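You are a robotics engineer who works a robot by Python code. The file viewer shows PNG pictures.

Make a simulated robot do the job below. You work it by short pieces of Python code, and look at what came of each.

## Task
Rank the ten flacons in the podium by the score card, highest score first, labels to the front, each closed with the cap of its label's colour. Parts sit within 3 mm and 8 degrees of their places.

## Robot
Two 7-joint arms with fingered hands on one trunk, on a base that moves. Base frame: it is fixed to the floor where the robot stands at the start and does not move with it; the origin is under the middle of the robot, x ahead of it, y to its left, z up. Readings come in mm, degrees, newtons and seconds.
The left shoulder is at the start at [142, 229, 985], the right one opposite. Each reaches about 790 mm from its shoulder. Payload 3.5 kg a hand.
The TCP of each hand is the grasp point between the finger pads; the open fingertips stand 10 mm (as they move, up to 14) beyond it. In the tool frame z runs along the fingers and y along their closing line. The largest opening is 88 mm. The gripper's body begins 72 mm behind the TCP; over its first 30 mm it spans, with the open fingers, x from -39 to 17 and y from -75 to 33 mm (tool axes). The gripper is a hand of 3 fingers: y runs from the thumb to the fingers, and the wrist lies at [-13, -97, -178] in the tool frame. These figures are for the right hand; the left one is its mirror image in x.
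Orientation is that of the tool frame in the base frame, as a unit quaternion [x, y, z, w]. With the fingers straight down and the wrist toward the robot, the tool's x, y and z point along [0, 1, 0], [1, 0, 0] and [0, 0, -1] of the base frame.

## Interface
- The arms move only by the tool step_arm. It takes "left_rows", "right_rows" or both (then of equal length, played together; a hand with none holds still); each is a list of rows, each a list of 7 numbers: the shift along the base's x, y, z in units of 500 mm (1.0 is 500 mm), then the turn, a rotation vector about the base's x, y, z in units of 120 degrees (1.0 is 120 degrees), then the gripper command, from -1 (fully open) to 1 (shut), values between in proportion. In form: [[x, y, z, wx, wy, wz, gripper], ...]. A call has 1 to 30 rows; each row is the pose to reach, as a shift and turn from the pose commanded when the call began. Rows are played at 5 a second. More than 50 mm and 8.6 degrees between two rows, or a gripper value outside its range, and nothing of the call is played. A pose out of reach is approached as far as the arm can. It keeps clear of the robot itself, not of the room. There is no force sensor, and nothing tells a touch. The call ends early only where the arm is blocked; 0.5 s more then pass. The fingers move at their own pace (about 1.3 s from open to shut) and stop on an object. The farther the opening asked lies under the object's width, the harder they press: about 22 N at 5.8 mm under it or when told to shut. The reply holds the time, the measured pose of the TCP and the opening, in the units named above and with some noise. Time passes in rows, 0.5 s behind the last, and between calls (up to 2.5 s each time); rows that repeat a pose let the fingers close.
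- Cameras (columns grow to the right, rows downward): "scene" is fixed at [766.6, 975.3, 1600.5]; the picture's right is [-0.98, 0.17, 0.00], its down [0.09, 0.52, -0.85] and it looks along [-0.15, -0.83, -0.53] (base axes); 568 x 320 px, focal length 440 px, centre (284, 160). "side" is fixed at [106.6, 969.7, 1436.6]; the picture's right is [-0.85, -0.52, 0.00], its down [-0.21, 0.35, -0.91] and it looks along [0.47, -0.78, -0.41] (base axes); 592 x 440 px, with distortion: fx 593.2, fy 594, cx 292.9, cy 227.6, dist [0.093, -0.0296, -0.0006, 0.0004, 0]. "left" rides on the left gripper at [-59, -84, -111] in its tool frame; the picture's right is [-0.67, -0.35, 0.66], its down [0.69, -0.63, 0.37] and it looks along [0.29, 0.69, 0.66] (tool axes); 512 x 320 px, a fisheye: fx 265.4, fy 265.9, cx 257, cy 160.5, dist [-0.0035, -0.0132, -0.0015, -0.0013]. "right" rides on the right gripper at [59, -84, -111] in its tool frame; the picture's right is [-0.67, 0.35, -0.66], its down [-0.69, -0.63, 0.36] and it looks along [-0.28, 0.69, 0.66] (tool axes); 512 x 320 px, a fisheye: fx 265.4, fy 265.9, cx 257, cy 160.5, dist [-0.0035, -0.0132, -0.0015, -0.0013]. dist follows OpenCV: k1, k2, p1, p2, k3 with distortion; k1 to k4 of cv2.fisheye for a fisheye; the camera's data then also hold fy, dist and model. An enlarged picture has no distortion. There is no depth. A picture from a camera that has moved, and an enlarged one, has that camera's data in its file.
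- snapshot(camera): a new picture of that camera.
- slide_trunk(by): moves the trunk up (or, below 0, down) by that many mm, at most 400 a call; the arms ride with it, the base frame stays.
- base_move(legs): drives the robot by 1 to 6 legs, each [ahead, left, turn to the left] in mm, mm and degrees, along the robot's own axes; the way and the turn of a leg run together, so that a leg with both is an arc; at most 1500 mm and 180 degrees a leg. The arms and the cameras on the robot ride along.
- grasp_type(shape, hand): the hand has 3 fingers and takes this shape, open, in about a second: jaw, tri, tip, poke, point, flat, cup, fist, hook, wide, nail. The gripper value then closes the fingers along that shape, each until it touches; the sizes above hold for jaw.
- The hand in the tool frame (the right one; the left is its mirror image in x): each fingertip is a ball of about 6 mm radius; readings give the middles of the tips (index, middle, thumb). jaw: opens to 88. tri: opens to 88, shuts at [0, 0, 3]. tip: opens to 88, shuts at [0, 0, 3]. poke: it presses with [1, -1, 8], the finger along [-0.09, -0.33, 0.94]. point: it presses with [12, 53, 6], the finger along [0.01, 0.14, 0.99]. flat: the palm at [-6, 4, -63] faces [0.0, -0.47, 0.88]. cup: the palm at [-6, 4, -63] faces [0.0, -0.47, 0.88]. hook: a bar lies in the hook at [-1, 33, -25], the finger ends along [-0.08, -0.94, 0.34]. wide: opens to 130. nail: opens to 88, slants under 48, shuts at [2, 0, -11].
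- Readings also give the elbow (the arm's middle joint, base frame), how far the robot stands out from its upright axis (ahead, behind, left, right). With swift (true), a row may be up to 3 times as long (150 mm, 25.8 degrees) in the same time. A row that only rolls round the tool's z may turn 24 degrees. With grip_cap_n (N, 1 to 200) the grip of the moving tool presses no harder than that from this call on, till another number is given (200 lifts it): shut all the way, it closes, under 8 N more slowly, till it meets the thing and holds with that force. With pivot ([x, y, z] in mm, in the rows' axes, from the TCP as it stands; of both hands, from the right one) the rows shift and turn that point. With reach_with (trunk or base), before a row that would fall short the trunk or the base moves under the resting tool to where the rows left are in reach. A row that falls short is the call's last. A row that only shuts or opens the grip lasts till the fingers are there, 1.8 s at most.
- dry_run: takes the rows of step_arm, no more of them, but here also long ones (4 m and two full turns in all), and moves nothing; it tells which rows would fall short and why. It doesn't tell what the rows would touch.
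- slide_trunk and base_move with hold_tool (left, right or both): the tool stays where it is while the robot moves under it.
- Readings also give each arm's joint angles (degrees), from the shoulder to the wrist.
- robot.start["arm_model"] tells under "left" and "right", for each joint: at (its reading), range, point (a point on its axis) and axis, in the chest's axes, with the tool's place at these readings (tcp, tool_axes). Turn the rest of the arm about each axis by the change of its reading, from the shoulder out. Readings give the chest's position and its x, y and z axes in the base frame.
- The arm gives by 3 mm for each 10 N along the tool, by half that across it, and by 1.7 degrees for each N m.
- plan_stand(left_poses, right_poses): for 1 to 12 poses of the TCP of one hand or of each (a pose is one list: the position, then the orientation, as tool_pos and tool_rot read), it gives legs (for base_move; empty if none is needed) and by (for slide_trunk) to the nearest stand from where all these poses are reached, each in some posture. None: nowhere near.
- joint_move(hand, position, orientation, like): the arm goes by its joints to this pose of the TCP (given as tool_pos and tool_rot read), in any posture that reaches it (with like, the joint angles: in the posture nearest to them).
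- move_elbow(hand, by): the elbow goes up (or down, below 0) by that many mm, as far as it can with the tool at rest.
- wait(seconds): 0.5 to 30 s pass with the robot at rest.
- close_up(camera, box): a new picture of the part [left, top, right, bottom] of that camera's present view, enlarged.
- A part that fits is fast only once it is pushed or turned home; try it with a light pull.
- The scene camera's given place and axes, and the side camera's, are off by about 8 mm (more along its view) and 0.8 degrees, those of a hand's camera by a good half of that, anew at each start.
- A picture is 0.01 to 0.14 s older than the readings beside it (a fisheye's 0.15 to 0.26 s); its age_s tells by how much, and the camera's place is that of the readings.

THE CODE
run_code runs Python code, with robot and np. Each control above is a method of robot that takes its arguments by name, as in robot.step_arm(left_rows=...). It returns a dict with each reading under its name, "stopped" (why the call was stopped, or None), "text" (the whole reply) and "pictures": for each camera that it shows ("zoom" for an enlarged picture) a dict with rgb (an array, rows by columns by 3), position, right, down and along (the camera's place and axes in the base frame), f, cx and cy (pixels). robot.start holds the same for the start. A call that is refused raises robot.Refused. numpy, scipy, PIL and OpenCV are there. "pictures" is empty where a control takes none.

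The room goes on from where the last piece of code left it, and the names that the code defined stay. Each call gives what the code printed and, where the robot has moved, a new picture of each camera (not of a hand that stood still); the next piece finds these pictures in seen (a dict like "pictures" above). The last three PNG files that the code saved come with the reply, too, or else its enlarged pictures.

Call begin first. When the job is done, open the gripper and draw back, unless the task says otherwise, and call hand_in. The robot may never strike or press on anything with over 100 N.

Request:
begin()

```text
The code runs in /workdir/runs/start0.
t: 0.0
left_tool_pos: [426.2, 74.1, 1149.3]
left_tool_rot: [0.707, 0.708, -0.001, 0.0]
left_finger_gap: 87.7
left_shape: jaw
left_fingertips: [[-4.5, 48.9, 1.7], [8.8, 50.0, 3.4], [-0.4, -50.0, 0.9]]
left_joint angles: [169.8, 63.5, -83.1, 102.0, 155.0, -123.7, 118.3]
left_elbow: [280.3, 352.1, 1224.4]
right_tool_pos: [419.3, -373.7, 1166.7]
right_tool_rot: [0.707, 0.707, 0.001, -0.001]
right_finger_gap: 87.4
right_shape: jaw
right_fingertips: [[4.6, 49.5, 2.1], [-9.2, 50.1, 3.0], [-0.9, -50.0, 0.7]]
right_joint angles: [56.7, 137.0, 6.4, 90.1, 164.1, -110.6, 54.2]
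right_elbow: [108.9, -452.4, 1163.8]
trunk travel left (down, up): [-65.0, 390.0]
robot x, y, heading: [-0.5, -3.5, -0.0]
stands out: [490.0, 246.0, 410.0, 529.0]
chest position: [89.7, -1.1, 966.6]
chest axes: [[0.9208, 0.0003, -0.3901], [0.0, 1.0, 0.0009], [0.3901, -0.0008, 0.9208]]
at 0 s; pictures: scene, right, left, side
```

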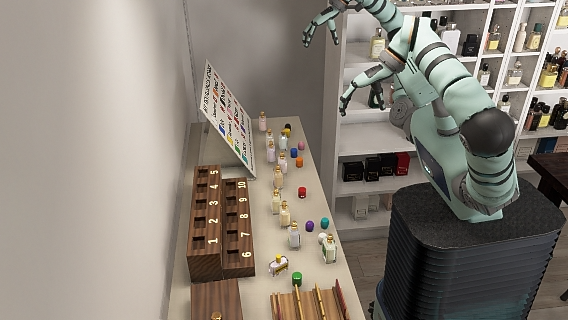

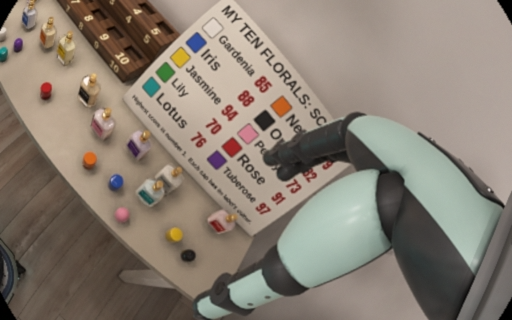

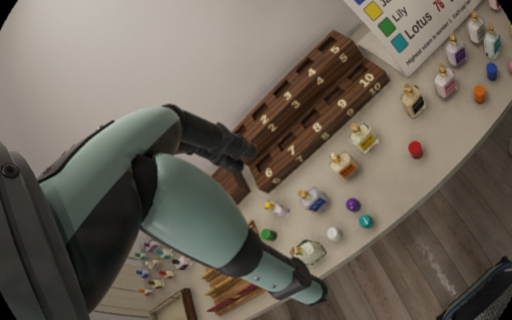

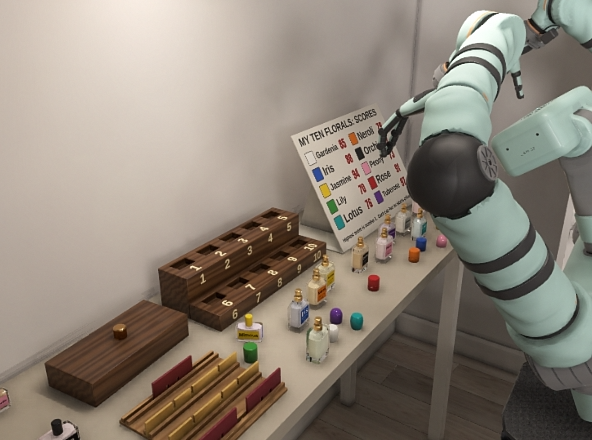

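```python
import pickle, json
from PIL import Image
print(robot.start.keys())
for k,v in robot.start['pictures'].items():
    print(k,{a:b for a,b in v.items() if a!='rgb'})
print(robot.start['arm_model'])
def save(p,name): Image.fromarray(np.asarray(p['rgb']).astype(np.uint8)).save(name)
r=robot.close_up(camera='side',box=[280,95,440,260]); save(r['pictures']['zoom'],'a.png'); print({a:b for a,b in r['pictures']['zoom'].items() if a!='rgb'}, r['pictures']['zoom']['rgb'].shape)
r=robot.close_up(camera='side',box=[220,190,460,380]); save(r['pictures']['zoom'],'b.png')
r=robot.close_up(camera='scene',box=[180,100,360,300]); save(r['pictures']['zoom'],'c.png')
```

```text
dict_keys(['stopped', 'text', 't', 'left_tool_pos', 'left_tool_rot', 'left_finger_gap', 'left_shape', 'left_fingertips', 'left_joint angles', 'left_elbow', 'right_tool_pos', 'right_tool_rot', 'right_finger_gap', 'right_shape', 'right_fingertips', 'right_joint angles', 'right_elbow', 'trunk travel left (down, up)', 'robot x, y, heading', 'stands out', 'chest position', 'chest axes', 'pictures', 'arm_model'])
scene {'position': array([ 766.6,  975.3, 1600.5]), 'right': array([-0.985 ,  0.1725,  0.    ]), 'down': array([ 0.0918,  0.5243, -0.8466]), 'along': array([-0.146 , -0.8339, -0.5323]), 'f': 439.6, 'cx': 284.0, 'cy': 160.0, 'age_s': 0.103}
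right {'position': array([ 336.3, -315.9, 1277.4]), 'right': array([ 0.3494, -0.6703,  0.6547]), 'down': array([-0.6289, -0.6857, -0.3663]), 'along': array([ 0.6945, -0.2838, -0.6612]), 'f': 265.4, 'cx': 257.0, 'cy': 160.5, 'fy': 265.9, 'dist': array([-0.0035, -0.0132, -0.0015, -0.0013]), 'model': 'fisheye', 'age_s': 0.252}
left {'position': array([ 342.1,   15. , 1259.4]), 'right': array([-0.3505, -0.6698, -0.6546]), 'down': array([-0.6298,  0.6858, -0.3645]), 'along': array([ 0.6931,  0.2845, -0.6622]), 'f': 265.4, 'cx': 257.0, 'cy': 160.5, 'fy': 265.9, 'dist': array([-0.0035, -0.0132, -0.0015, -0.0013]), 'model': 'fisheye', 'age_s': 0.226}
side {'position': array([ 106.6,  969.7, 1436.6]), 'right': array([-0.8549, -0.5188,  0.    ]), 'down': array([-0.2106,  0.3471, -0.9139]), 'along': array([ 0.4741, -0.7813, -0.406 ]), 'f': 593.2, 'cx': 292.9, 'cy': 227.6, 'fy': 594.0, 'dist': array([ 0.093 , -0.0296, -0.0006,  0.0004,  0.    ]), 'model': 'radial', 'age_s': 0.112}
{'left': {'at': [169.75, 63.48, -83.06, 102.05, 155.04, -123.69, 118.29], 'range': [[-66.0, 170.0], [-23.0, 147.0], [-147.0, 147.0], [2.0, 144.0], [-164.0, 164.0], [-164.0, 164.0], [-172.0, 172.0]], 'point': [[36.2, 173.8, 0.0], [39.6, 229.6, 37.7], [50.4, 273.9, 115.7], [75.9, 352.1, 311.9], [77.6, 273.5, 366.9], [74.0, 88.3, 425.6], [121.7, 88.2, 398.3]], 'axis': [[0.0008, -0.9556, -0.2947], [-0.9847, -0.0521, 0.1664], [-0.1199, -0.4903, -0.8633], [0.9928, -0.0535, -0.1075], [0.0186, 0.9531, -0.3021], [-0.8134, 0.4098, -0.4128], [-0.8672, 0.0009, 0.498]], 'slides': [False, False, False, False, False, False, False], 'tcp': [232.9, 75.3, 300.2], 'tool_axes': [[0.0001, 1.0, -0.0016], [0.9196, 0.0006, 0.3929], [0.3929, -0.0016, -0.9196]]}, 'right': {'at': [56.74, 137.04, 6.45, 90.07, 164.14, -110.57, 54.2],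 'range': [[-66.0, 170.0], [-23.0, 147.0], [-147.0, 147.0], [2.0, 144.0], [-164.0, 164.0], [-164.0, 164.0], [-172.0, 172.0]], 'point': [[36.0, -172.2, 0.3], [52.6, -236.9, 9.0], [14.8, -304.4, 55.6], [-60.1, -452.8, 188.4], [-30.0, -445.5, 279.2], [59.6, -384.0, 440.3], [107.3, -384.0, 412.9]], 'axis': [[-0.0014, -0.9551, 0.2963], [-0.5455, -0.2476, -0.8007], [-0.4185, -0.7473, 0.5161], [-0.7829, 0.5849, 0.2122], [0.461, 0.3162, 0.8292], [0.7838, -0.5058, 0.3603], [0.8671, 0.0, -0.4981]], 'slides': [False, False, False, False, False, False, False], 'tcp': [218.6, -371.4, 314.8], 'tool_axes': [[-0.0005, 1.0, -0.0009], [0.9197, 0.0008, 0.3928], [0.3928, -0.0006, -0.9196]]}}
{'position': array([ 106.6,  969.7, 1436.6]), 'right': array([-0.8549, -0.5188,  0.    ]), 'down': array([-0.2106,  0.3471, -0.9139]), 'along': array([ 0.4741, -0.7813, -0.406 ]), 'f': 1604.3, 'cx': 115.7, 'cy': 356.3, 'age_s': 0.112} (444, 592, 3)
at 0 s; pictures: a.png, b.png, c.png
```

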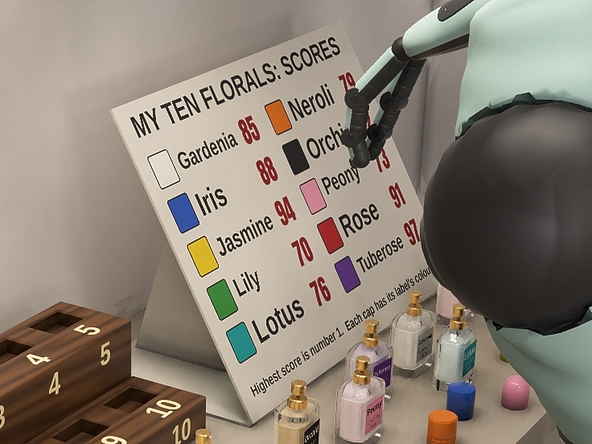

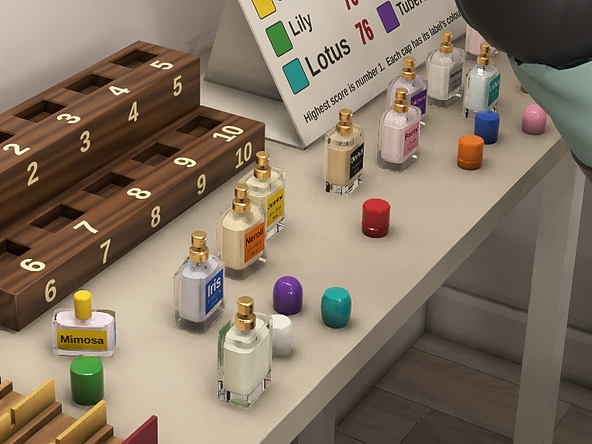

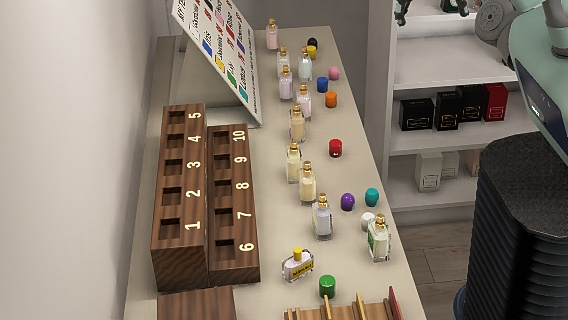

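```python
r=robot.close_up(camera='right',box=[110,0,370,250]); save(r['pictures']['zoom'],'a.png'); print({a:b for a,b in r['pictures']['zoom'].items() if a!='rgb'}, r['pictures']['zoom']['rgb'].shape)
r=robot.close_up(camera='right',box=[60,70,260,280]); save(r['pictures']['zoom'],'b.png')
r=robot.close_up(camera='left',box=[230,100,430,280]); save(r['pictures']['zoom'],'c.png')
```

```text
{'position': array([ 336.3, -315.9, 1277.4]), 'right': array([ 0.3494, -0.6703,  0.6547]), 'down': array([-0.6289, -0.6857, -0.3663]), 'along': array([ 0.6945, -0.2838, -0.6612]), 'f': 404.7, 'cx': 297.2, 'cy': 337.8, 'age_s': 0.252} (512, 512, 3)
at 0 s; pictures: a.png, b.png, c.png
```

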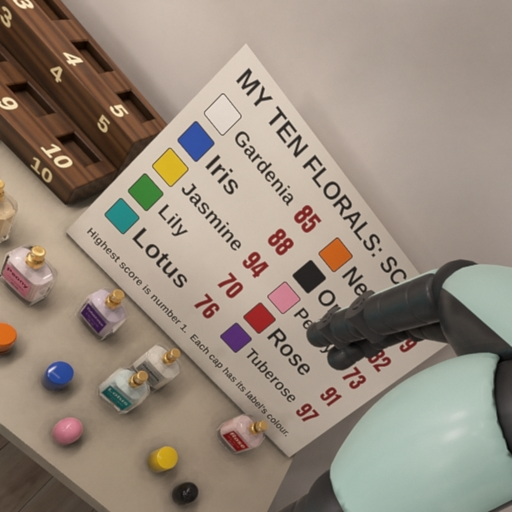

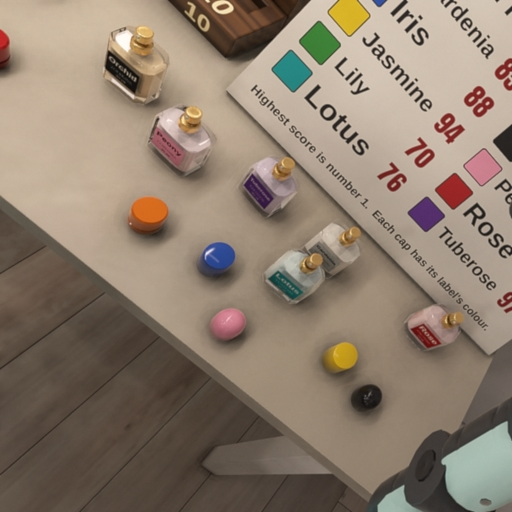

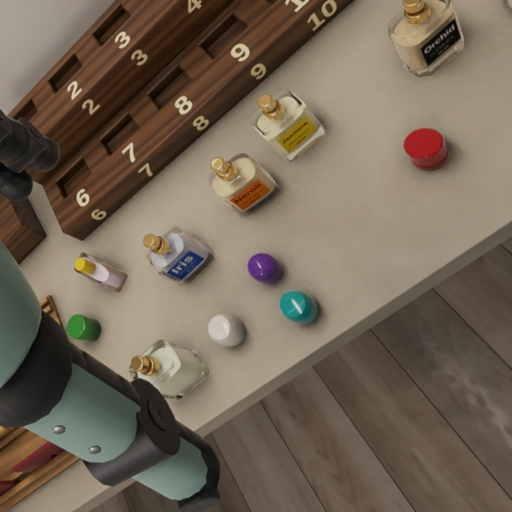

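```python
lib = r'''
import numpy as np, cv2, pickle
from PIL import Image, ImageDraw
from scipy.spatial.transform import Rotation as Rot
from scipy.optimize import least_squares
np.set_printoptions(precision=2, suppress=True, linewidth=160)
def save(p,name): Image.fromarray(np.asarray(p['rgb'] if isinstance(p,dict) else p).astype(np.uint8)).save(name)
def camR(p):
    M=np.array([p['right'],p['down'],p['along']],float).T
    U,S,V=np.linalg.svd(M); return U@V
def ray_c(p,uv):
    uv=np.array(uv,float).reshape(-1,1,2)
    K=np.array([[p['f'],0,p['cx']],[0,p.get('fy',p['f']),p['cy']],[0,0,1]])
    m=p.get('model')
    if m=='fisheye': n=cv2.fisheye.undistortPoints(uv,K,np.array(p['dist'],float))
    elif m=='radial': n=cv2.undistortPoints(uv,K,np.array(p['dist'],float))
    else: n=cv2.undistortPoints(uv,K,None)
    n=n.reshape(-1,2); d=np.c_[n,np.ones(len(n))]
    return d/np.linalg.norm(d,axis=1,keepdims=True)
def ray(p,uv):
    return np.array(p['position'],float), (camR(p)@ray_c(p,uv)[0])
def proj_c(p,Xc):
    Xc=np.array(Xc,float).reshape(-1,3)
    m=p.get('model'); fx=p['f']; fy=p.get('fy',fx)
    if m=='fisheye':
        r=np.hypot(Xc[:,0],Xc[:,1]); th=np.arctan2(r,Xc[:,2]); k=p['dist']
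        td=th*(1+k[0]*th**2+k[1]*th**4+k[2]*th**6+k[3]*th**8)
        s=td/np.maximum(r,1e-9)
        return np.c_[fx*Xc[:,0]*s+p['cx'],fy*Xc[:,1]*s+p['cy']]
    x=Xc[:,0]/Xc[:,2]; y=Xc[:,1]/Xc[:,2]
    if m=='radial':
        k1,k2,p1,p2,k3=p['dist']; r2=x*x+y*y; s=1+k1*r2+k2*r2**2+k3*r2**3
        x,y=x*s+2*p1*x*y+p2*(r2+2*x*x), y*s+p1*(r2+2*y*y)+2*p2*x*y
    return np.c_[fx*x+p['cx'],fy*y+p['cy']]
def proj(p,X):
    X=np.array(X,float).reshape(-1,3)
    return proj_c(p,(X-np.array(p['position']))@camR(p))
def onz(p,uv,z):
    o,d=ray(p,uv); return o+d*(z-o[2])/d[2]
def tri(obs):
    A=np.zeros((3,3)); b=np.zeros(3); rs=[]
    for p,uv in obs:
        o,d=ray(p,uv); M=np.eye(3)-np.outer(d,d); A+=M; b+=M@o; rs.append((o,M))
    X=np.linalg.solve(A,b)
    return X,np.array([np.linalg.norm(M@(X-o)) for o,M in rs])
'''
open('lib.py','w').write(lib); exec(lib)
P=robot.start['pictures']
zs=robot.close_up(camera='side',box=[220,190,460,380])['pictures']['zoom']
zc=robot.close_up(camera='scene',box=[180,100,360,300])['pictures']['zoom']
zr=robot.close_up(camera='right',box=[60,70,260,280])['pictures']['zoom']
zl=robot.close_up(camera='left',box=[230,100,430,280])['pictures']['zoom']
O={
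'jas_top':[(zs,(263,155)),(zc,(295,144)),(zl,(265,101))],
'ner_top':[(zs,(241,187)),(zc,(307,163)),(zl,(217,164))],
'iris_top':[(zs,(199,234)),(zc,(322,195)),(zl,(149,240))],
'lily_top':[(zs,(245,300)),(zc,(381,215)),(zl,(137,364))],
'orc_top':[(zs,(345,111)),(zc,(297,106)),(zr,(145,33))],
'peo_top':[(zs,(401,90)),(zc,(303,85)),(zr,(194,113))],
'tub_top':[(zs,(409,58)),(zc,(286,66)),(zr,(288,163))],
'gar_top':[(zs,(448,33)),(zc,(282,47)),(zr,(355,233))],
'lot_top':[(zs,(485,45)),(zc,(306,48)),(zr,(317,259))],
'ros_top':[(zc,(272,19)),(zr,(457,318))],
'red':[(zs,(376,204)),(zc,(335,142)),(zl,(425,143))],
'green':[(zs,(86,364)),(zc,(327,279)),(zl,(77,326))],
'purple':[(zs,(288,280)),(zc,(348,196)),(zl,(261,266))],
'teal':[(zs,(337,292)),(zc,(372,191)),(zl,(294,305))],
'white':[(zs,(279,319)),(zc,(368,216)),(zl,(221,329))],
'orange':[(zs,(471,139)),(zc,(331,94)),(zr,(150,212))],
'blue':[(zs,(487,115)),(zc,(322,79)),(zr,(219,256))],
'pink':[(zs,(535,108)),(zc,(334,69)),(zr,(230,323))],
'yellow':[(zc,(312,47)),(zr,(344,355))],
'black':[(zc,(313,40)),(zr,(369,396))],
'n6':[(zs,(32,264)),(zc,(246,247)),(zl,(83,198))],
'n7':[(zs,(86,226)),(zc,(245,215)),(zl,(130,153))],
'n8':[(zs,(138,193)),(zc,(243,186)),(zl,(183,105))],
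'n9':[(zs,(185,162)),(zc,(241,160)),(zl,(240,53))],
'n2':[(zs,(17,149)),(zc,(195,193)),(zl,(75,90))],
'n3':[(zs,(69,119)),(zc,(195,165)),(zl,(123,40))],
'pod_corner':[(zs,(17,329)),(zc,(260,282)),(zl,(81,240))],
}
for k,o in O.items(): print(k,*tri(o))
```

```text
jas_top [619.5   -9.77 880.33] [2.32 6.49 5.  ]
ner_top [607.65  51.05 880.26] [2.12 4.16 3.19]
iris_top [598.26 136.5  879.56] [1.99 3.52 2.6 ]
lily_top [519.68 201.08 880.26] [2.81 3.4  2.11]
orc_top [ 596.89 -127.5   881.2 ] [2.01 6.47 4.81]
peo_top [ 571.66 -199.61  881.43] [1.71 5.17 3.86]
tub_top [ 594.89 -276.43  883.43] [1.46 5.63 4.37]
gar_top [ 588.56 -363.48  882.01] [1.74 4.61 3.42]
lot_top [ 541.07 -351.48  882.32] [1.93 7.36 5.63]
ros_top [ 592.6  -498.12  883.63] [3.73 3.73]
red [533.19 -66.   830.43] [1.83 3.3  2.51]
green [615.7  267.11 828.96] [4.01 3.9  2.28]
purple [542.88  84.48 826.27] [3.03 3.64 2.33]
teal [500.33  82.83 828.83] [2.01 2.99 2.03]
white [521.86 142.11 828.46] [2.14 2.62 1.66]
orange [ 507.11 -232.21  831.66] [1.46 4.01 2.76]
blue [ 513.62 -294.03  831.94] [0.95 3.56 2.72]
pink [ 477.67 -339.44  828.73] [2.52 4.23 2.06]
yellow [ 510.37 -434.76  835.3 ] [4.28 4.28]
black [ 498.55 -480.75  828.07] [3.15 3.15]
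n6 [725.96 187.66 838.02] [3.31 4.1  2.86]
n7 [721.65 115.43 839.7 ] [3.96 5.81 4.24]
n8 [717.15  41.56 839.49] [3.26 5.47 4.26]
n9 [712.9  -31.45 839.94] [2.54 5.17 4.1 ]
n2 [796.27 110.95 892.57] [3.98 5.48 4.11]
n3 [793.33  37.97 892.63] [3.68 5.93 4.57]
pod_corner [711.32 229.69 804.25] [3.15 4.67 3.49]
at 0 s; pictures: 009_zoom.png, 010_zoom.png, 011_zoom.png
```

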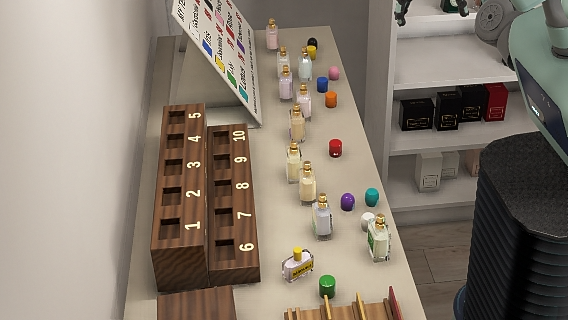

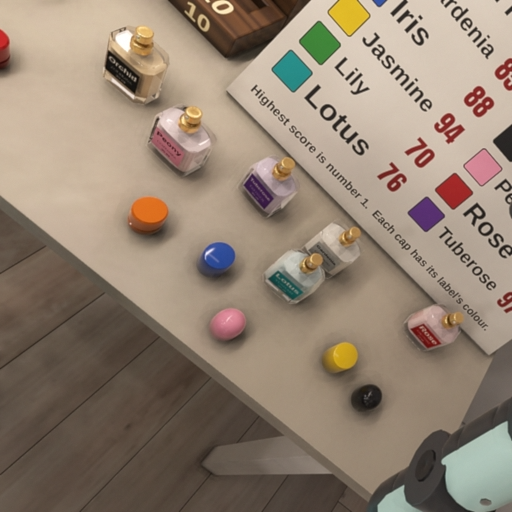

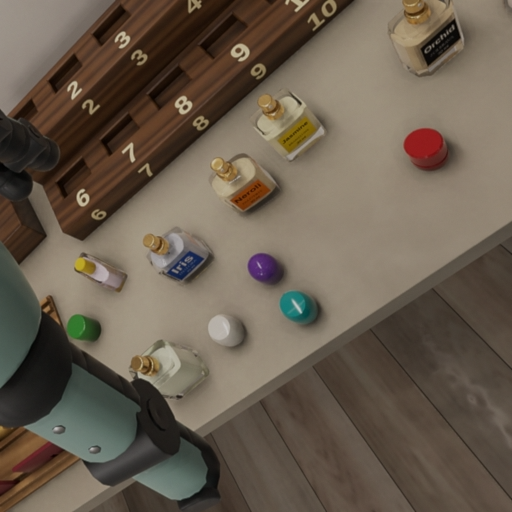

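```python
import time
print([m for m in dir(robot) if not m.startswith('_')])
qd=[0.7071,0.7071,0,0]
for poses in ([[825,185,990]+qd,[810,-110,990]+qd,[520,200,850]+qd,[600,-130,850]+qd],):
    r=robot.plan_stand(left_poses=poses); print(r['text'])
r=robot.plan_stand(right_poses=[[825,185,990]+qd,[810,-110,990]+qd,[592,-500,850]+qd,[480,-340,820]+qd]); print(r['text'])
r=robot.plan_stand(left_poses=[[825,185,990]+qd,[810,-110,990]+qd,[592,-500,850]+qd,[480,-340,820]+qd]); print(r['text'])
r=robot.dry_run(left_rows=[[(750-426)/500,(100-74)/500,(1000-1149)/500,0,0,0,-1],[(825-426)/500,(100-74)/500,(1000-1149)/500,0,0,0,-1]]); print(r['text']); print(r.keys())
# card corners
print(tri([(P['side'],(291,135)),(P['right'],(224,0))]))
print(tri([(P['side'],(343,253)),(P['right'],(124,99)),(P['scene'],(255,178)),(P['left'],(407,76))]))
print(onz(P['right'],(252,235),803))
for uv in [(0,100),(60,185),(140,256),(200,300)]: print(onz(P['right'],uv,800))
for uv in [(220,316),(340,265),(440,200),(500,145)]: print(onz(P['left'],uv,800))
```

```text
['Refused', 'start']
legs: [[225.0, -150.0, 0.0]]
by: 200.0
legs: [[300.0, 150.0, 0.0]]
by: 0.0
legs: [[150.0, -150.0, 0.0], [0.0, 0.0, -30.0]]
by: 0.0
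left hand would fall short: row 2 (row 2: the arm is stretched; short by 36.0 mm and 0.0 degrees; no clear posture reaches the last pose from here; it does with the base 100.0 mm ahead and 0.0 to the left; it does with the tool turned by [0.0, -30.0, 0.0] degrees about the base axes; with reach_with the robot looks for a place from which the rows are in reach)
left fingertips at the last pose, as now bent (base frame): [[873.0, 95.0, 999.0], [874.0, 109.0, 998.0], [774.0, 100.0, 1000.0]]
dict_keys(['stopped', 'text', 'left hand would fall short', 'left fingertips at the last pose, as now bent (base frame)', 'pictures'])
(array([ 812.51, -189.08, 1064.22]), array([6.09, 6.09]))
(array([ 663.9 , -178.92,  808.69]), array([2.74, 4.25, 5.83, 3.65]))
[ 644.72 -600.92  803.  ]
[452.38  -2.03 800.  ]
[ 444.31 -221.17  800.  ]
[ 448.24 -411.93  800.  ]
[ 446.05 -558.67  800.  ]
[529.54 502.48 800.  ]
[474.94 169.23 800.  ]
[444.72 -40.16 800.  ]
[ 426.37 -189.69  800.  ]
at 0 s; pictures: scene, side
```

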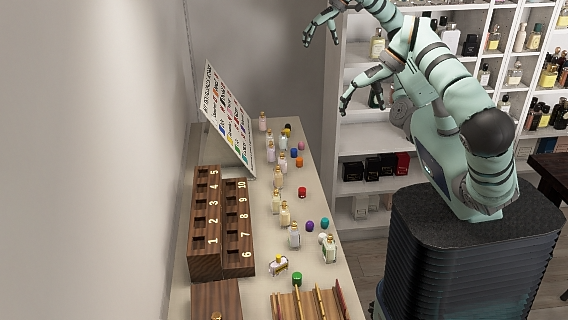

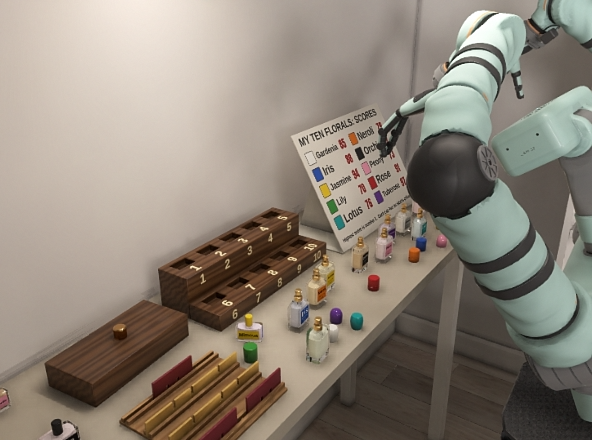

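```python
lib2 = r'''
AM=robot.start['arm_model']
S={'last':robot.start,'cmd':{},'grip':{'left':-1.0,'right':-1.0}}
RD=Rot.from_matrix(np.array([[0,1,0],[1,0,0],[0,0,-1]],float).T)
def upd(r):
    if 'left_tool_pos' in r: S['last']=r
    if r.get('stopped'): print('STOPPED:',r['stopped'])
    return r
def meas(h,r=None):
    r=r or S['last']; return np.array(r[h+'_tool_pos'],float),Rot.from_quat(r[h+'_tool_rot'])
def sync(h=None):
    for k in ([h] if h else ['left','right']): S['cmd'][k]=meas(k)
def ori(yaw=0,pitch=0,roll=0):
    # yaw about base z, pitch about base y (negative: fingers point forward), roll about base x
    return Rot.from_euler('z',yaw,degrees=True)*Rot.from_euler('y',pitch,degrees=True)*Rot.from_euler('x',roll,degrees=True)*RD
def mkrows(h,wps,step=35,astep=6.5,grip=None):
    p0,R0=S['cmd'][h]; rows=[]; pa,Ra=p0,R0; g=S['grip'][h] if grip is None else grip
    for w in wps:
        pb=np.array(w[0],float); Rb=w[1] if len(w)>1 and w[1] is not None else Ra
        st=w[2] if len(w)>2 else step
        dv=(Rb*Ra.inv()).as_rotvec()
        n=max(1,int(np.ceil(max(np.linalg.norm(pb-pa)/st,np.degrees(np.linalg.norm(dv))/astep))))
        for i in range(1,n+1):
            rows.append((pa+(pb-pa)*i/n,Rot.from_rotvec(dv*i/n)*Ra,g))
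        pa,Ra=pb,Rb
    return rows
def enc(h,rows):
    p0,R0=S['cmd'][h]
    return [list(map(float,np.r_[(p-p0)/500,np.degrees((R*R0.inv()).as_rotvec())/120,g])) for p,R,g in rows]
def play(h,rows,**kw):
    r=None
    i=0
    while i<len(rows):
        n=1
        R0=S['cmd'][h][1]; p0=S['cmd'][h][0]
        while n<30 and i+n<len(rows) and np.degrees((rows[i+n][1]*R0.inv()).magnitude())<110 and np.abs(rows[i+n][0]-p0).max()<490: n+=1
        ch=rows[i:i+n]; i+=n
        r=upd(robot.step_arm(**{h+'_rows':enc(h,ch)},**kw))
        S['cmd'][h]=(ch[-1][0],ch[-1][1]); S['grip'][h]=ch[-1][2]
        p,R=meas(h); e=np.linalg.norm(p-ch[-1][0]); ea=np.degrees((R*ch[-1][1].inv()).magnitude())
        if r.get('stopped') or e>8 or ea>4:
            print('DEVIATION',h,'pos',p,'want',ch[-1][0],'ang',round(ea,1)); print(r['text']); S['dev']=True
            raise RuntimeError('move fell short')
    return r
def go(h,*wps,step=35,astep=6.5,grip=None,hold=0,**kw):
    rows=mkrows(h,wps,step,astep,grip); rows+= [rows[-1]]*hold
    return play(h,rows,**kw)
def dry(h,*wps):
    rows=mkrows(h,wps,step=60,astep=12)
    if len(rows)>30: rows=[rows[int(round(i))] for i in np.linspace(0,len(rows)-1,30)]
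    return robot.dry_run(**{h+'_rows':enc(h,rows)})['text']
def st(h):
    p,R=meas(h); pc,Rc=S['cmd'][h]; r=S['last']
    print(h,'pos',p,'err',p-pc,'rot err',np.degrees((R*Rc.inv()).as_rotvec()),'gap',r[h+'_finger_gap'],'q',np.array(r[h+'_joint angles']).round(0),'elbow',np.array(r[h+'_elbow']).round(0))
def fk(h,q):
    m=AM[h]; Rm=np.eye(3); t=np.zeros(3); pts=[]
    for i in range(7):
        a=np.array(m['axis'][i],float); a/=np.linalg.norm(a); c=np.array(m['point'][i],float)
        pts.append(Rm@c+t)
        Ri=Rot.from_rotvec(a*np.radians(q[i]-m['at'][i])).as_matrix()
        t=Rm@(c-Ri@c)+t; Rm=Rm@Ri
    return Rm@np.array(m['tcp'])+t, Rm@np.array(m['tool_axes']).T, np.array(pts)
def chest(r=None):
    r=r or S['last']; return np.array(r['chest position'],float),np.array(r['chest axes'],float).T
def ik(h,p,R,q0=None,ch=None,w=0.02):
    c,C=ch or chest(); pc=C.T@(np.array(p)-c); Rc=C.T@R.as_matrix()
    rg=np.array(AM[h]['range']); q0=np.array(S['last'][h+'_joint angles'] if q0 is None else q0,float)
    q0=np.clip(q0,rg[:,0]+1.1,rg[:,1]-1.1)
    def f(q):
        a,B,_=fk(h,q); return np.r_[a-pc,200*Rot.from_matrix(B@Rc.T).as_rotvec(),w*(q-q0)]
    s=least_squares(f,q0,bounds=(rg[:,0]+1,rg[:,1]-1),max_nfev=80)
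    return s.x,np.linalg.norm(s.fun[:6])
'''
open('lib2.py','w').write(lib2); exec(lib2); sync()
c,C=chest()
for h in ['left','right']:
    a,B,pts=fk(h,S['last'][h+'_joint angles']); print(h,C@a+c); print((pts@C.T+c).round(0))
z=robot.close_up(camera='scene',box=[340,150,568,320])['pictures']['zoom']; save(z,'a.png')
z=robot.close_up(camera='side',box=[400,250,592,440])['pictures']['zoom']; save(z,'b.png')
```

```text
left [ 421.48   74.24 1152.68]
[[ 123.  173.  953.]
 [ 141.  228.  986.]
 [ 181.  273. 1054.]
 [ 281.  351. 1225.]
 [ 304.  272. 1275.]
 [ 324.   87. 1330.]
 [ 357.   87. 1286.]]
right [ 414.03 -373.06 1170.22]
[[ 123. -173.  953.]
 [ 142. -238.  954.]
 [ 125. -306. 1012.]
 [ 108. -454. 1163.]
 [ 171. -447. 1235.]
 [ 317. -386. 1348.]
 [ 350. -386. 1304.]]
at 0 s; pictures: a.png, b.png
```

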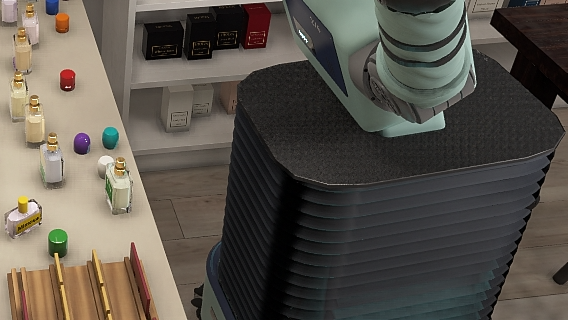

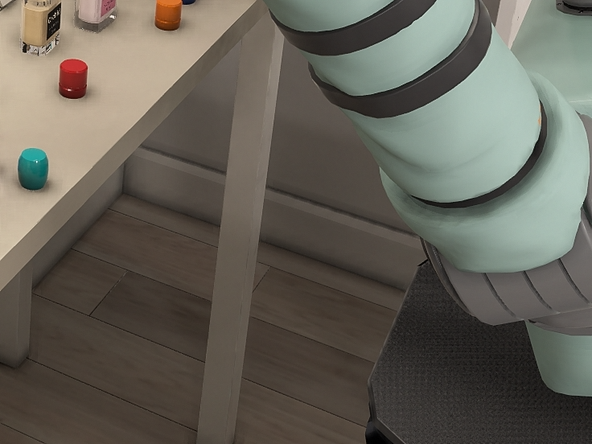

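```python
z1=robot.close_up(camera='scene',box=[340,150,568,320])['pictures']['zoom']
z2=robot.close_up(camera='side',box=[400,250,592,440])['pictures']['zoom']
print(tri([(z1,(251,72)),(z2,(420,264))]), tri([(z1,(231,108)),(z2,(368,380))]))
for zz in (600,650,700,750): print(zz,[onz(z1,uv,zz) for uv in [(251,72),(231,108),(289,177),(335,187),(553,150)]])
print(dry('left',([560,60,1060],ori())))
print(dry('left',([620,60,1060],ori())))
print(dry('right',([520,-330,1060],ori())))
```

```text
(array([216.03, -58.2 , 767.66]), array([23.54, 23.54])) (array([236.98, -51.08, 672.66]), array([44.72, 44.72]))
600 [array([  85.96, -311.89,  600.  ]), array([ 170.77, -205.95,  600.  ]), array([142.89,  -5.38, 600.  ]), array([ 75.74,  31.48, 600.  ]), array([-359.19,   10.9 ,  600.  ])]
650 [array([ 119.97, -247.57,  650.  ]), array([ 200.55, -146.92,  650.  ]), array([174.06,  43.63, 650.  ]), array([110.27,  78.65, 650.  ]), array([-302.93,   59.09,  650.  ])]
700 [array([ 153.99, -183.24,  700.  ]), array([230.32, -87.89, 700.  ]), array([205.23,  92.64, 700.  ]), array([144.79, 125.81, 700.  ]), array([-246.67,  107.29,  700.  ])]
750 [array([ 188.  , -118.91,  750.  ]), array([260.1 , -28.85, 750.  ]), array([236.4 , 141.65, 750.  ]), array([179.32, 172.98, 750.  ]), array([-190.41,  155.49,  750.  ])]
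every row is in reach
left fingertips at the last pose, as now bent (base frame): [[608.0, 55.0, 1059.0], [609.0, 69.0, 1058.0], [509.0, 60.0, 1060.0]]
every row is in reach
left fingertips at the last pose, as now bent (base frame): [[668.0, 55.0, 1059.0], [669.0, 69.0, 1058.0], [569.0, 60.0, 1060.0]]
every row is in reach
right fingertips at the last pose, as now bent (base frame): [[567.0, -324.0, 1060.0], [568.0, -338.0, 1059.0], [468.0, -329.0, 1061.0]]
at 0 s; pictures: scene, side, 019_zoom.png, 020_zoom.png
```

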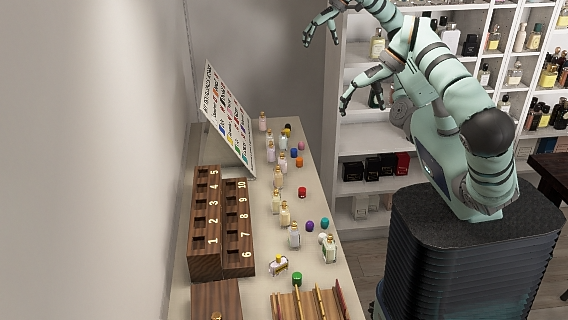

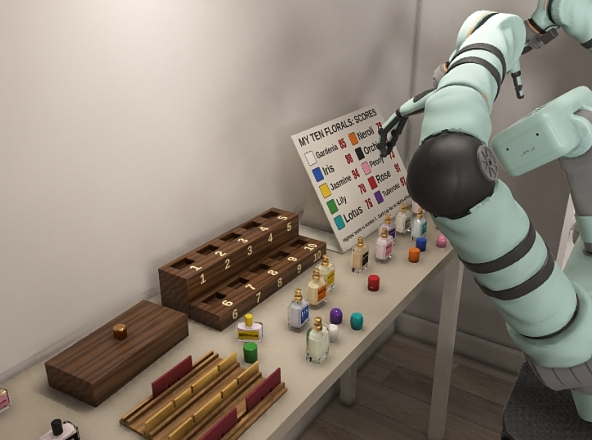

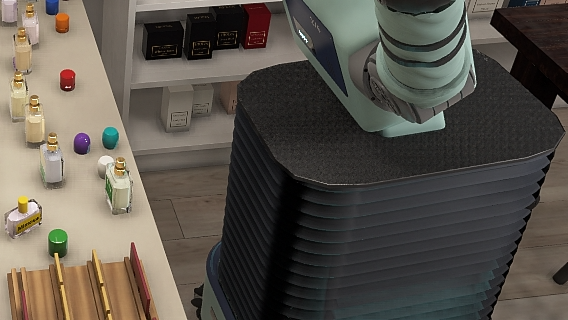

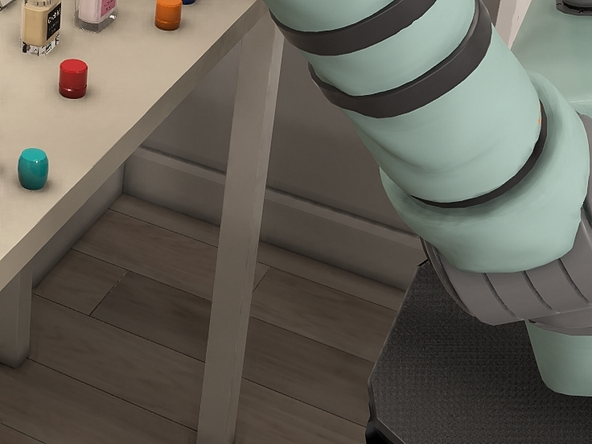

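```python
c0,C0=chest()
rng=np.random.default_rng(0)
def best(h,p,R,ch,n=6):
    rg=np.array(AM[h]['range']); out=[]
    for i in range(n):
        q0=rng.uniform(rg[:,0]*0.8+rg[:,1]*0.2,rg[:,1]*0.8+rg[:,0]*0.2) if i else S['last'][h+'_joint angles']
        q,e=ik(h,p,R,q0,ch)
        if e<1: out.append(q)
    return out
t=time.time()
for dx,dy,dz in [(150,0,0),(150,0,150),(150,0,300)]:
    ch=(c0+[dx,dy,dz],C0); print(dx,dy,dz)
    for h,pts in [('right',[(825,185,930),(825,185,1020),(808,-110,930),(592,-500,850),(541,-351,850),(480,-340,820),(597,-127,850)]),('left',[(825,185,930),(808,-110,1020),(733,-105,870),(520,200,850),(500,83,820),(533,-66,820)])]:
        for p in pts:
            q,e=ik(h,p,ori(),None,ch); print(' ',h,p,q.round(0),round(e,1),(C0@fk(h,q)[2][3]+ch[0]).round(0))
print(time.time()-t)
```

```text
150 0 0
  right (825, 185, 930) [-50. 146.  90. 113.  75. -43. 102.] 266.0 [ 486. -405. 1081.]
  right (825, 185, 1020) [-41. 146.  90. 109.  85. -45.  98.] 264.5 [ 474. -399. 1108.]
  right (808, -110, 930) [-49. 146.  90.  98.  98. -70.  84.] 54.9 [ 485. -405. 1082.]
  right (592, -500, 850) [ 70. 140. -69. 119. 131. -34.   4.] 0.0 [ 229. -476. 1130.]
  right (541, -351, 850) [ 65. 146. -51. 143. 115. -36.  41.] 22.9 [ 218. -449. 1158.]
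  right (480, -340, 820) [ 82. 146. -73. 143. 125. -43.  24.] 65.1 [ 186. -467. 1120.]
  right (597, -127, 850) [-21. 146.  62. 138.  99. -75. 123.] 0.1 [ 442. -393. 1151.]
  left (825, 185, 930) [128.  69. -88.  92. 105. -82.  79.] 0.0 [ 525.  399. 1085.]
  left (808, -110, 1020) [147.  16. -92.  41. 124. -96.  85.] 0.0 [ 538.  121. 1127.]
  left (733, -105, 870) [136.  26. -91.  85. 105. -92. 118.] 0.0 [ 575.  185. 1091.]
  left (520, 200, 850) [  74.   66.  -14.  143.  158. -163.  152.] 67.2 [497. 457. 913.]
  left (500, 83, 820) [ 169.   38. -118.  143.  109.  -68.  148.] 47.8 [ 468.  225. 1231.]
  left (533, -66, 820) [ 142.   26.  -91.  127.  111. -104.  165.] 0.0 [ 558.  175. 1123.]
150 0 150
  right (825, 185, 930) [-65. 146.  89. 116.  57. -39. 108.] 286.6 [ 495. -418. 1183.]
  right (825, 185, 1020) [-56. 146.  90. 114.  68. -42. 104.] 271.6 [ 491. -410. 1212.]
  right (808, -110, 930) [-65. 146.  86. 104.  74. -56.  92.] 67.3 [ 495. -418. 1181.]
  right (592, -500, 850) [ 20. 129. -50. 117. 120.   6.  -5.] 0.1 [ 334. -489. 1264.]
  right (541, -351, 850) [ -7. 146. -24. 143. -13. -37. 168.] 12.4 [ 408. -420. 1305.]
  right (480, -340, 820) [-22. 138. -23. 143. -23. -48. 171.] 37.8 [ 416. -455. 1258.]
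  right (597, -127, 850) [-65. 146.  72. 138.  61. -79. 134.] 22.9 [ 494. -421. 1175.]
  left (825, 185, 930) [115.  66. -94.  98.  83. -66.  87.] 0.0 [ 542.  404. 1179.]
  left (808, -110, 1020) [134.  20. -95.  63. 106. -83. 100.] 0.0 [ 575.  155. 1223.]
  left (733, -105, 870) [122.  20. -99.  85.  86. -83. 126.] 0.0 [ 595.  171. 1155.]
  left (520, 200, 850) [ 140.   57. -146.  143.   53.  -60.  147.] 69.7 [ 541.  351. 1262.]
  left (500, 83, 820) [  66.   37.  -74.  143.   90. -163.  171.] 29.0 [510. 342. 923.]
  left (533, -66, 820) [  81.   15.  -77.  121.   90. -155.  171.] 6.3 [553. 211. 950.]
150 0 300
  right (825, 185, 930) [-65. 146.  68. 117. 163.  29. -43.] 341.8 [ 494. -422. 1323.]
  right (825, 185, 1020) [-65. 146.  84. 117.  51. -37. 112.] 301.9 [ 495. -419. 1330.]
  right (808, -110, 930) [ 69.  38. -48.  90.  53. -88.  85.] 0.0 [ 529. -345. 1099.]
  right (592, -500, 850) [ -6.  61.   9. 101.  68. -44.  18.] 0.0 [ 222. -506. 1117.]
  right (541, -351, 850) [ -9.  53.  -3. 128.  36. -59.  53.] 0.0 [ 189. -480. 1088.]
  right (480, -340, 820) [-20.  42.  -2. 129.  27. -52.  44.] 0.1 [ 121. -437. 1079.]
  right (597, -127, 850) [  39.   43.  -54.  124.   32. -101.  104.] 0.0 [ 397. -408. 1026.]
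  left (825, 185, 930) [100.  57. -99.  89.  61. -53.  96.] 0.0 [ 562.  383. 1251.]
  left (808, -110, 1020) [ 122.   14. -103.   63.   90.  -70.  107.] 0.0 [ 589.  144. 1295.]
  left (733, -105, 870) [ 108.    8. -110.   69.   70.  -69.  128.] 0.0 [ 582.  139. 1210.]
  left (520, 200, 850) [  89.   59. -128.  138.   26.  -98.  162.] 0.0 [ 532.  416. 1199.]
  left (500, 83, 820) [  82.   34. -116.  127.   47. -116.  171.] 0.0 [ 552.  312. 1115.]
  left (533, -66, 820) [  98.    6. -115.  102.   65. -103.  171.] 0.0 [ 568.  146. 1157.]
3.1210920810699463
at 0 s; pictures: none, as the robot has not moved
```

```python
def ikm(h,p,R,ch,q0):
    c,C=ch; pc=C.T@(np.array(p)-c); Rc=C.T@R.as_matrix()
    rg=np.array(AM[h]['range']); mid=rg.mean(1); half=(rg[:,1]-rg[:,0])/2
    def f(q):
        a,B,_=fk(h,q); return np.r_[a-pc,200*Rot.from_matrix(B@Rc.T).as_rotvec(),1.0*((q-mid)/half)**3]
    s=least_squares(f,np.clip(q0,rg[:,0]+2,rg[:,1]-2),bounds=(rg[:,0]+1,rg[:,1]-1),max_nfev=80)
    return s.x,np.linalg.norm(s.fun[:6]),np.min(np.minimum(s.x-rg[:,0],rg[:,1]-s.x))
qn=[60,40,-50,100,55,-85,85]
for dx,dy,dz in [(150,0,200),(150,0,300),(170,60,300),(150,0,380)]:
    ch=(c0+[dx,dy,dz],C0); print(dx,dy,dz)
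    for h,pts in [('right',[(825,185,930),(825,185,1020),(820,110,930),(808,-110,930),(750,190,870),(592,-500,850),(541,-351,850),(480,-340,820),(597,-127,850),(533,-66,820)]),('left',[(825,185,930),(808,-110,1020),(733,-105,870),(520,200,850),(500,83,820),(533,-66,820)])]:
        for p in pts:
            q,e,m=ikm(h,p,ori(),ch,qn); print(' ',h,p,q.round(0),round(e,1),round(m),(C0@fk(h,q)[2][3]+ch[0]).round(0))
```

```text
150 0 200
  right (825, 185, 930) [116. -14. -78.  12.  80. -72.  79.] 1.9 9 [ 519.  -26. 1139.]
  right (825, 185, 1020) [124.  -9. -67.  17.  80. -84.  80.] 0.1 14 [ 529.  -34. 1185.]
  right (820, 110, 930) [104.  12. -68.  59.  70. -92.  99.] 0.0 35 [ 587. -156. 1114.]
  right (808, -110, 930) [  81.   45.  -50.   97.   69. -100.   92.] 0.0 47 [ 555. -360. 1062.]
  right (750, 190, 870) [104.  -3. -76.  51.  67. -90. 109.] 0.0 20 [ 555.  -89. 1092.]
  right (592, -500, 850) [ -6.  55.  29. 113.  80. -71.  22.] 0.0 31 [ 209. -496. 1004.]
  right (541, -351, 850) [ -6. 115. -19. 142.  17. -47. 121.] 0.0 2 [ 343. -519. 1247.]
  right (480, -340, 820) [-65. 114.  25. 143.  -0. -58. 136.] 0.8 1 [ 345. -522. 1227.]
  right (597, -127, 850) [  29.   20.  -27.  137.   43. -129.   85.] 0.0 7 [ 344. -317.  865.]
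  right (533, -66, 820) [  16.    6.  -40.  136.   15. -121.   75.] 0.0 8 [ 260. -250.  849.]
  left (825, 185, 930) [ 79.  56. -51.  96.  72. -88.  81.] 0.0 48 [ 534.  408. 1086.]
  left (808, -110, 1020) [ 113.   16.  -67.   64.   82. -102.  103.] 0.0 39 [ 595.  164. 1168.]
  left (733, -105, 870) [  92.   14.  -69.   81.   64. -105.  117.] 0.0 37 [ 577.  189. 1052.]
  left (520, 200, 850) [   7.  -22.   -0.  143.   18. -111.   19.] 42.7 1 [221. 126. 877.]
  left (500, 83, 820) [   7.    7.  -41.  142.    9. -116.   70.] 0.0 2 [211. 256. 857.]
  left (533, -66, 820) [  37.   -1.  -57.  115.   26. -138.  109.] 0.0 22 [360. 188. 863.]
150 0 300
  right (825, 185, 930) [106. -16. -87.  11.  73. -59.  82.] 16.6 7 [ 512.  -34. 1186.]
  right (825, 185, 1020) [115. -14. -79.  12.  80. -71.  79.] 2.8 9 [ 519.  -27. 1233.]
  right (820, 110, 930) [ 95.   5. -70.  48.  57. -78.  94.] 0.0 28 [ 567. -138. 1161.]
  right (808, -110, 930) [ 70.  39. -50.  90.  53. -88.  85.] 0.0 54 [ 531. -346. 1102.]
  right (750, 190, 870) [ 95. -15. -79.  27.  54. -70.  99.] 0.0 8 [ 509.  -51. 1145.]
  right (592, -500, 850) [ -1.  89. -21. 101.  42. -17.  56.] 0.0 43 [ 289. -542. 1226.]
  right (541, -351, 850) [ -6.  70. -15. 128.  27. -53.  75.] 0.0 16 [ 235. -521. 1147.]
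  right (480, -340, 820) [-11.  72. -25. 130.   5. -50.  91.] 0.0 14 [ 220. -524. 1161.]
  right (597, -127, 850) [  31.   36.  -44.  124.   28. -100.   92.] 0.0 20 [ 357. -387.  997.]
  right (533, -66, 820) [  23.   24.  -52.  121.   12. -103.   94.] 0.0 23 [ 304. -332.  964.]
  left (825, 185, 930) [ 67.  48. -47.  89.  56. -79.  75.] 0.0 55 [ 515.  390. 1117.]
  left (808, -110, 1020) [102.  12. -69.  62.  69. -93. 102.] 0.0 35 [ 588.  162. 1205.]
  left (733, -105, 870) [ 78.   7. -66.  69.  43. -92. 107.] 0.0 30 [ 536.  175. 1084.]
  left (520, 200, 850) [ 11.  49. -39. 137.  20. -89.  90.] 0.0 7 [ 268.  454. 1038.]
  left (500, 83, 820) [  15.   25.  -51.  126.    6. -100.   90.] 0.0 18 [260. 343. 967.]
  left (533, -66, 820) [  35.    4.  -62.  102.   12. -112.  105.] 0.0 27 [351. 218. 957.]
170 60 300
  right (825, 185, 930) [ 96.   4. -71.  49.  57. -80.  98.] 0.0 27 [ 584.  -70. 1161.]
  right (825, 185, 1020) [104.  10. -70.  59.  69. -92. 102.] 0.0 33 [ 604.  -86. 1210.]
  right (820, 110, 930) [ 84.  17. -62.  71.  52. -91.  98.] 0.0 40 [ 587. -155. 1123.]
  right (808, -110, 930) [ 64.  49. -47.  98.  55. -85.  83.] 0.0 46 [ 523. -340. 1110.]
  right (750, 190, 870) [ 83.   3. -70.  63.  46. -90. 109.] 0.0 26 [ 558.  -89. 1099.]
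  right (592, -500, 850) [-11.  76.   1.  91.  88. -24.  -0.] 0.0 53 [ 259. -474. 1187.]
  right (541, -351, 850) [-18.  76.  -6. 123.  23. -37.  72.] 0.0 21 [ 238. -473. 1196.]
  right (480, -340, 820) [-23.  78. -16. 124.  -5. -35.  96.] 0.0 20 [ 227. -473. 1207.]
  right (597, -127, 850) [ 26.  51. -44. 130.  28. -91.  94.] 0.0 14 [ 358. -389. 1040.]
  right (533, -66, 820) [ 18.  36. -51. 129.  13. -97.  94.] 0.0 15 [ 305. -334.  991.]
  left (825, 185, 930) [ 69.  41. -49.  92.  53. -87.  84.] 0.0 52 [ 545.  419. 1104.]
  left (808, -110, 1020) [108.   2. -73.  50.  72. -90. 103.] 0.0 25 [ 589.  162. 1221.]
  left (733, -105, 870) [ 86.  -3. -75.  57.  48. -89. 112.] 0.0 20 [ 553.  175. 1112.]
  left (520, 200, 850) [  13.   37.  -47.  137.   15. -101.   92.] 0.0 7 [285. 463. 997.]
  left (500, 83, 820) [  17.   16.  -59.  120.    3. -107.   96.] 0.0 24 [287. 355. 954.]
  left (533, -66, 820) [  38.   -5.  -66.   91.   12. -114.  112.] 0.0 18 [377. 226. 967.]
150 0 380
  right (825, 185, 930) [ 96. -16. -87.  11.  59. -49.  86.] 38.4 7 [ 503.  -45. 1226.]
  right (825, 185, 1020) [107. -16. -85.  11.  73. -60.  82.] 14.5 7 [ 513.  -33. 1271.]
  right (820, 110, 930) [ 92.  -8. -74.  21.  50. -58.  84.] 0.0 15 [ 529.  -85. 1217.]
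  right (808, -110, 930) [ 62.  31. -47.  79.  39. -76.  77.] 0.0 54 [ 506. -322. 1138.]
  right (750, 190, 870) [ 88. -21. -88.  11.  48. -51.  96.] 23.8 2 [ 472.  -36. 1194.]
  right (592, -500, 850) [ 11.  76. -32.  88.  37. -14.  49.] 0.0 56 [ 295. -526. 1234.]
  right (541, -351, 850) [  2.  63. -28. 114.  13. -44.  77.] 0.0 30 [ 248. -503. 1184.]
  right (480, -340, 820) [ -6.  59. -30. 113.  -3. -41.  84.] 0.0 31 [ 207. -491. 1177.]
  right (597, -127, 850) [ 29.  35. -50. 109.  15. -83.  91.] 0.0 35 [ 347. -379. 1070.]
  right (533, -66, 820) [ 23.  23. -55. 105.   2. -85.  95.] 0.0 39 [ 303. -329. 1043.]
  left (825, 185, 930) [ 59.  37. -40.  78.  42. -70.  65.] 0.0 60 [ 492.  357. 1141.]
  left (808, -110, 1020) [ 95.   7. -69.  55.  57. -84.  98.] 0.0 30 [ 570.  150. 1240.]
  left (733, -105, 870) [ 75.   1. -71.  51.  33. -75. 103.] 0.0 24 [ 513.  148. 1146.]
  left (520, 200, 850) [ 15.  49. -49. 121.   7. -75.  94.] 0.0 23 [ 280.  447. 1111.]
  left (500, 83, 820) [ 18.  27. -56. 110.  -2. -84.  96.] 0.0 34 [ 275.  348. 1049.]
  left (533, -66, 820) [ 35.   4. -64.  86.   3. -94. 106.] 0.0 27 [ 349.  218. 1037.]
at 0 s; pictures: none, as the robot has not moved
```

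```python
r=upd(robot.slide_trunk(by=300)); print(r['text']); sync()
for h,p in [('right',(470,-330,1130)),('left',(470,230,1130))]:
    q,e,m=ikm(h,p,ori(),chest(),qn); print(h,q,e,m)
    try:
        r=upd(robot.joint_move(hand=h,position=list(p),orientation=list(ori().as_quat()),like=list(map(float,q)))); sync(h); st(h)
    except robot.Refused as ex: print('refused',ex)
print(S['last']['text'])
```

```text
t: 4.3
left_tool_pos: [427.0, 72.5, 1448.7]
left_tool_rot: [0.707, 0.707, 0.002, -0.002]
left_finger_gap: 87.7
left_shape: jaw
left_fingertips: [[-4.5, 48.9, 1.7], [8.8, 50.0, 3.4], [-0.4, -50.0, 0.9]]
left_joint angles: [139.8, 56.1, -90.0, 91.8, 138.3, -103.2, 96.5]
left_elbow: [196.2, 333.0, 1551.1]
right_tool_pos: [420.6, -373.3, 1466.5]
right_tool_rot: [0.706, 0.708, 0.001, -0.001]
right_finger_gap: 87.5
right_shape: jaw
right_fingertips: [[4.6, 49.5, 2.1], [-9.2, 50.1, 3.0], [-0.9, -50.0, 0.7]]
right_joint angles: [-2.7, 142.6, 22.8, 78.7, 160.3, -85.8, 35.2]
right_elbow: [58.9, -414.8, 1532.0]
trunk travel left (down, up): [-365.0, 90.0]
robot x, y, heading: [-0.5, -3.5, -0.0]
stands out: [491.0, 230.0, 399.0, 489.0]
chest position: [-20.3, -1.2, 1287.4]
chest axes: [[0.9997, 0.0, -0.0259], [0.0, 1.0, 0.0009], [0.0259, -0.0009, 0.9997]]
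right [ 41.28  79.65 -31.73 116.13  87.03 -84.04  70.52] 0.009589811798460244 27.870643719375934
right pos [ 469.7 -331.4 1131.1] err [0. 0. 0.] rot err [0. 0. 0.] gap 87.6 q [ 41.  81. -32. 117.  87. -83.  71.] elbow [ 146. -519. 1278.]
left [ 63.15  72.11 -55.13 120.72  83.72 -89.87  91.72] 0.007867103427763204 23.276490552660263
left pos [ 469.4  229.3 1129.9] err [0. 0. 0.] rot err [0. 0. 0.] gap 87.7 q [ 64.  73. -56. 122.  84. -90.  93.] elbow [ 213.  485. 1301.]
t: 10.0
left_tool_pos: [469.4, 229.3, 1129.9]
left_tool_rot: [0.707, 0.707, 0.001, -0.002]
left_finger_gap: 87.7
left_shape: jaw
left_fingertips: [[-4.5, 48.9, 1.7], [8.8, 50.0, 3.4], [-0.4, -50.0, 0.9]]
left_joint angles: [63.5, 72.8, -55.5, 122.0, 83.9, -90.2, 92.7]
left_elbow: [212.6, 484.8, 1300.7]
right_tool_pos: [469.6, -328.9, 1131.0]
right_tool_rot: [0.708, 0.707, 0.0, -0.002]
right_finger_gap: 87.6
right_shape: jaw
right_fingertips: [[4.6, 49.5, 2.1], [-9.2, 50.1, 3.0], [-0.9, -50.0, 0.7]]
right_joint angles: [41.6, 80.9, -32.9, 116.9, 86.9, -82.5, 71.0]
right_elbow: [146.7, -517.4, 1281.3]
trunk travel left (down, up): [-365.0, 90.0]
robot x, y, heading: [-0.5, -3.5, -0.0]
stands out: [534.0, 230.0, 545.0, 587.0]
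chest position: [-21.0, -0.2, 1289.9]
chest axes: [[0.9997, 0.0, -0.0247], [0.0, 1.0, 0.0003], [0.0247, -0.0003, 0.9997]]
at 10 s; pictures: scene, right, left, side
```

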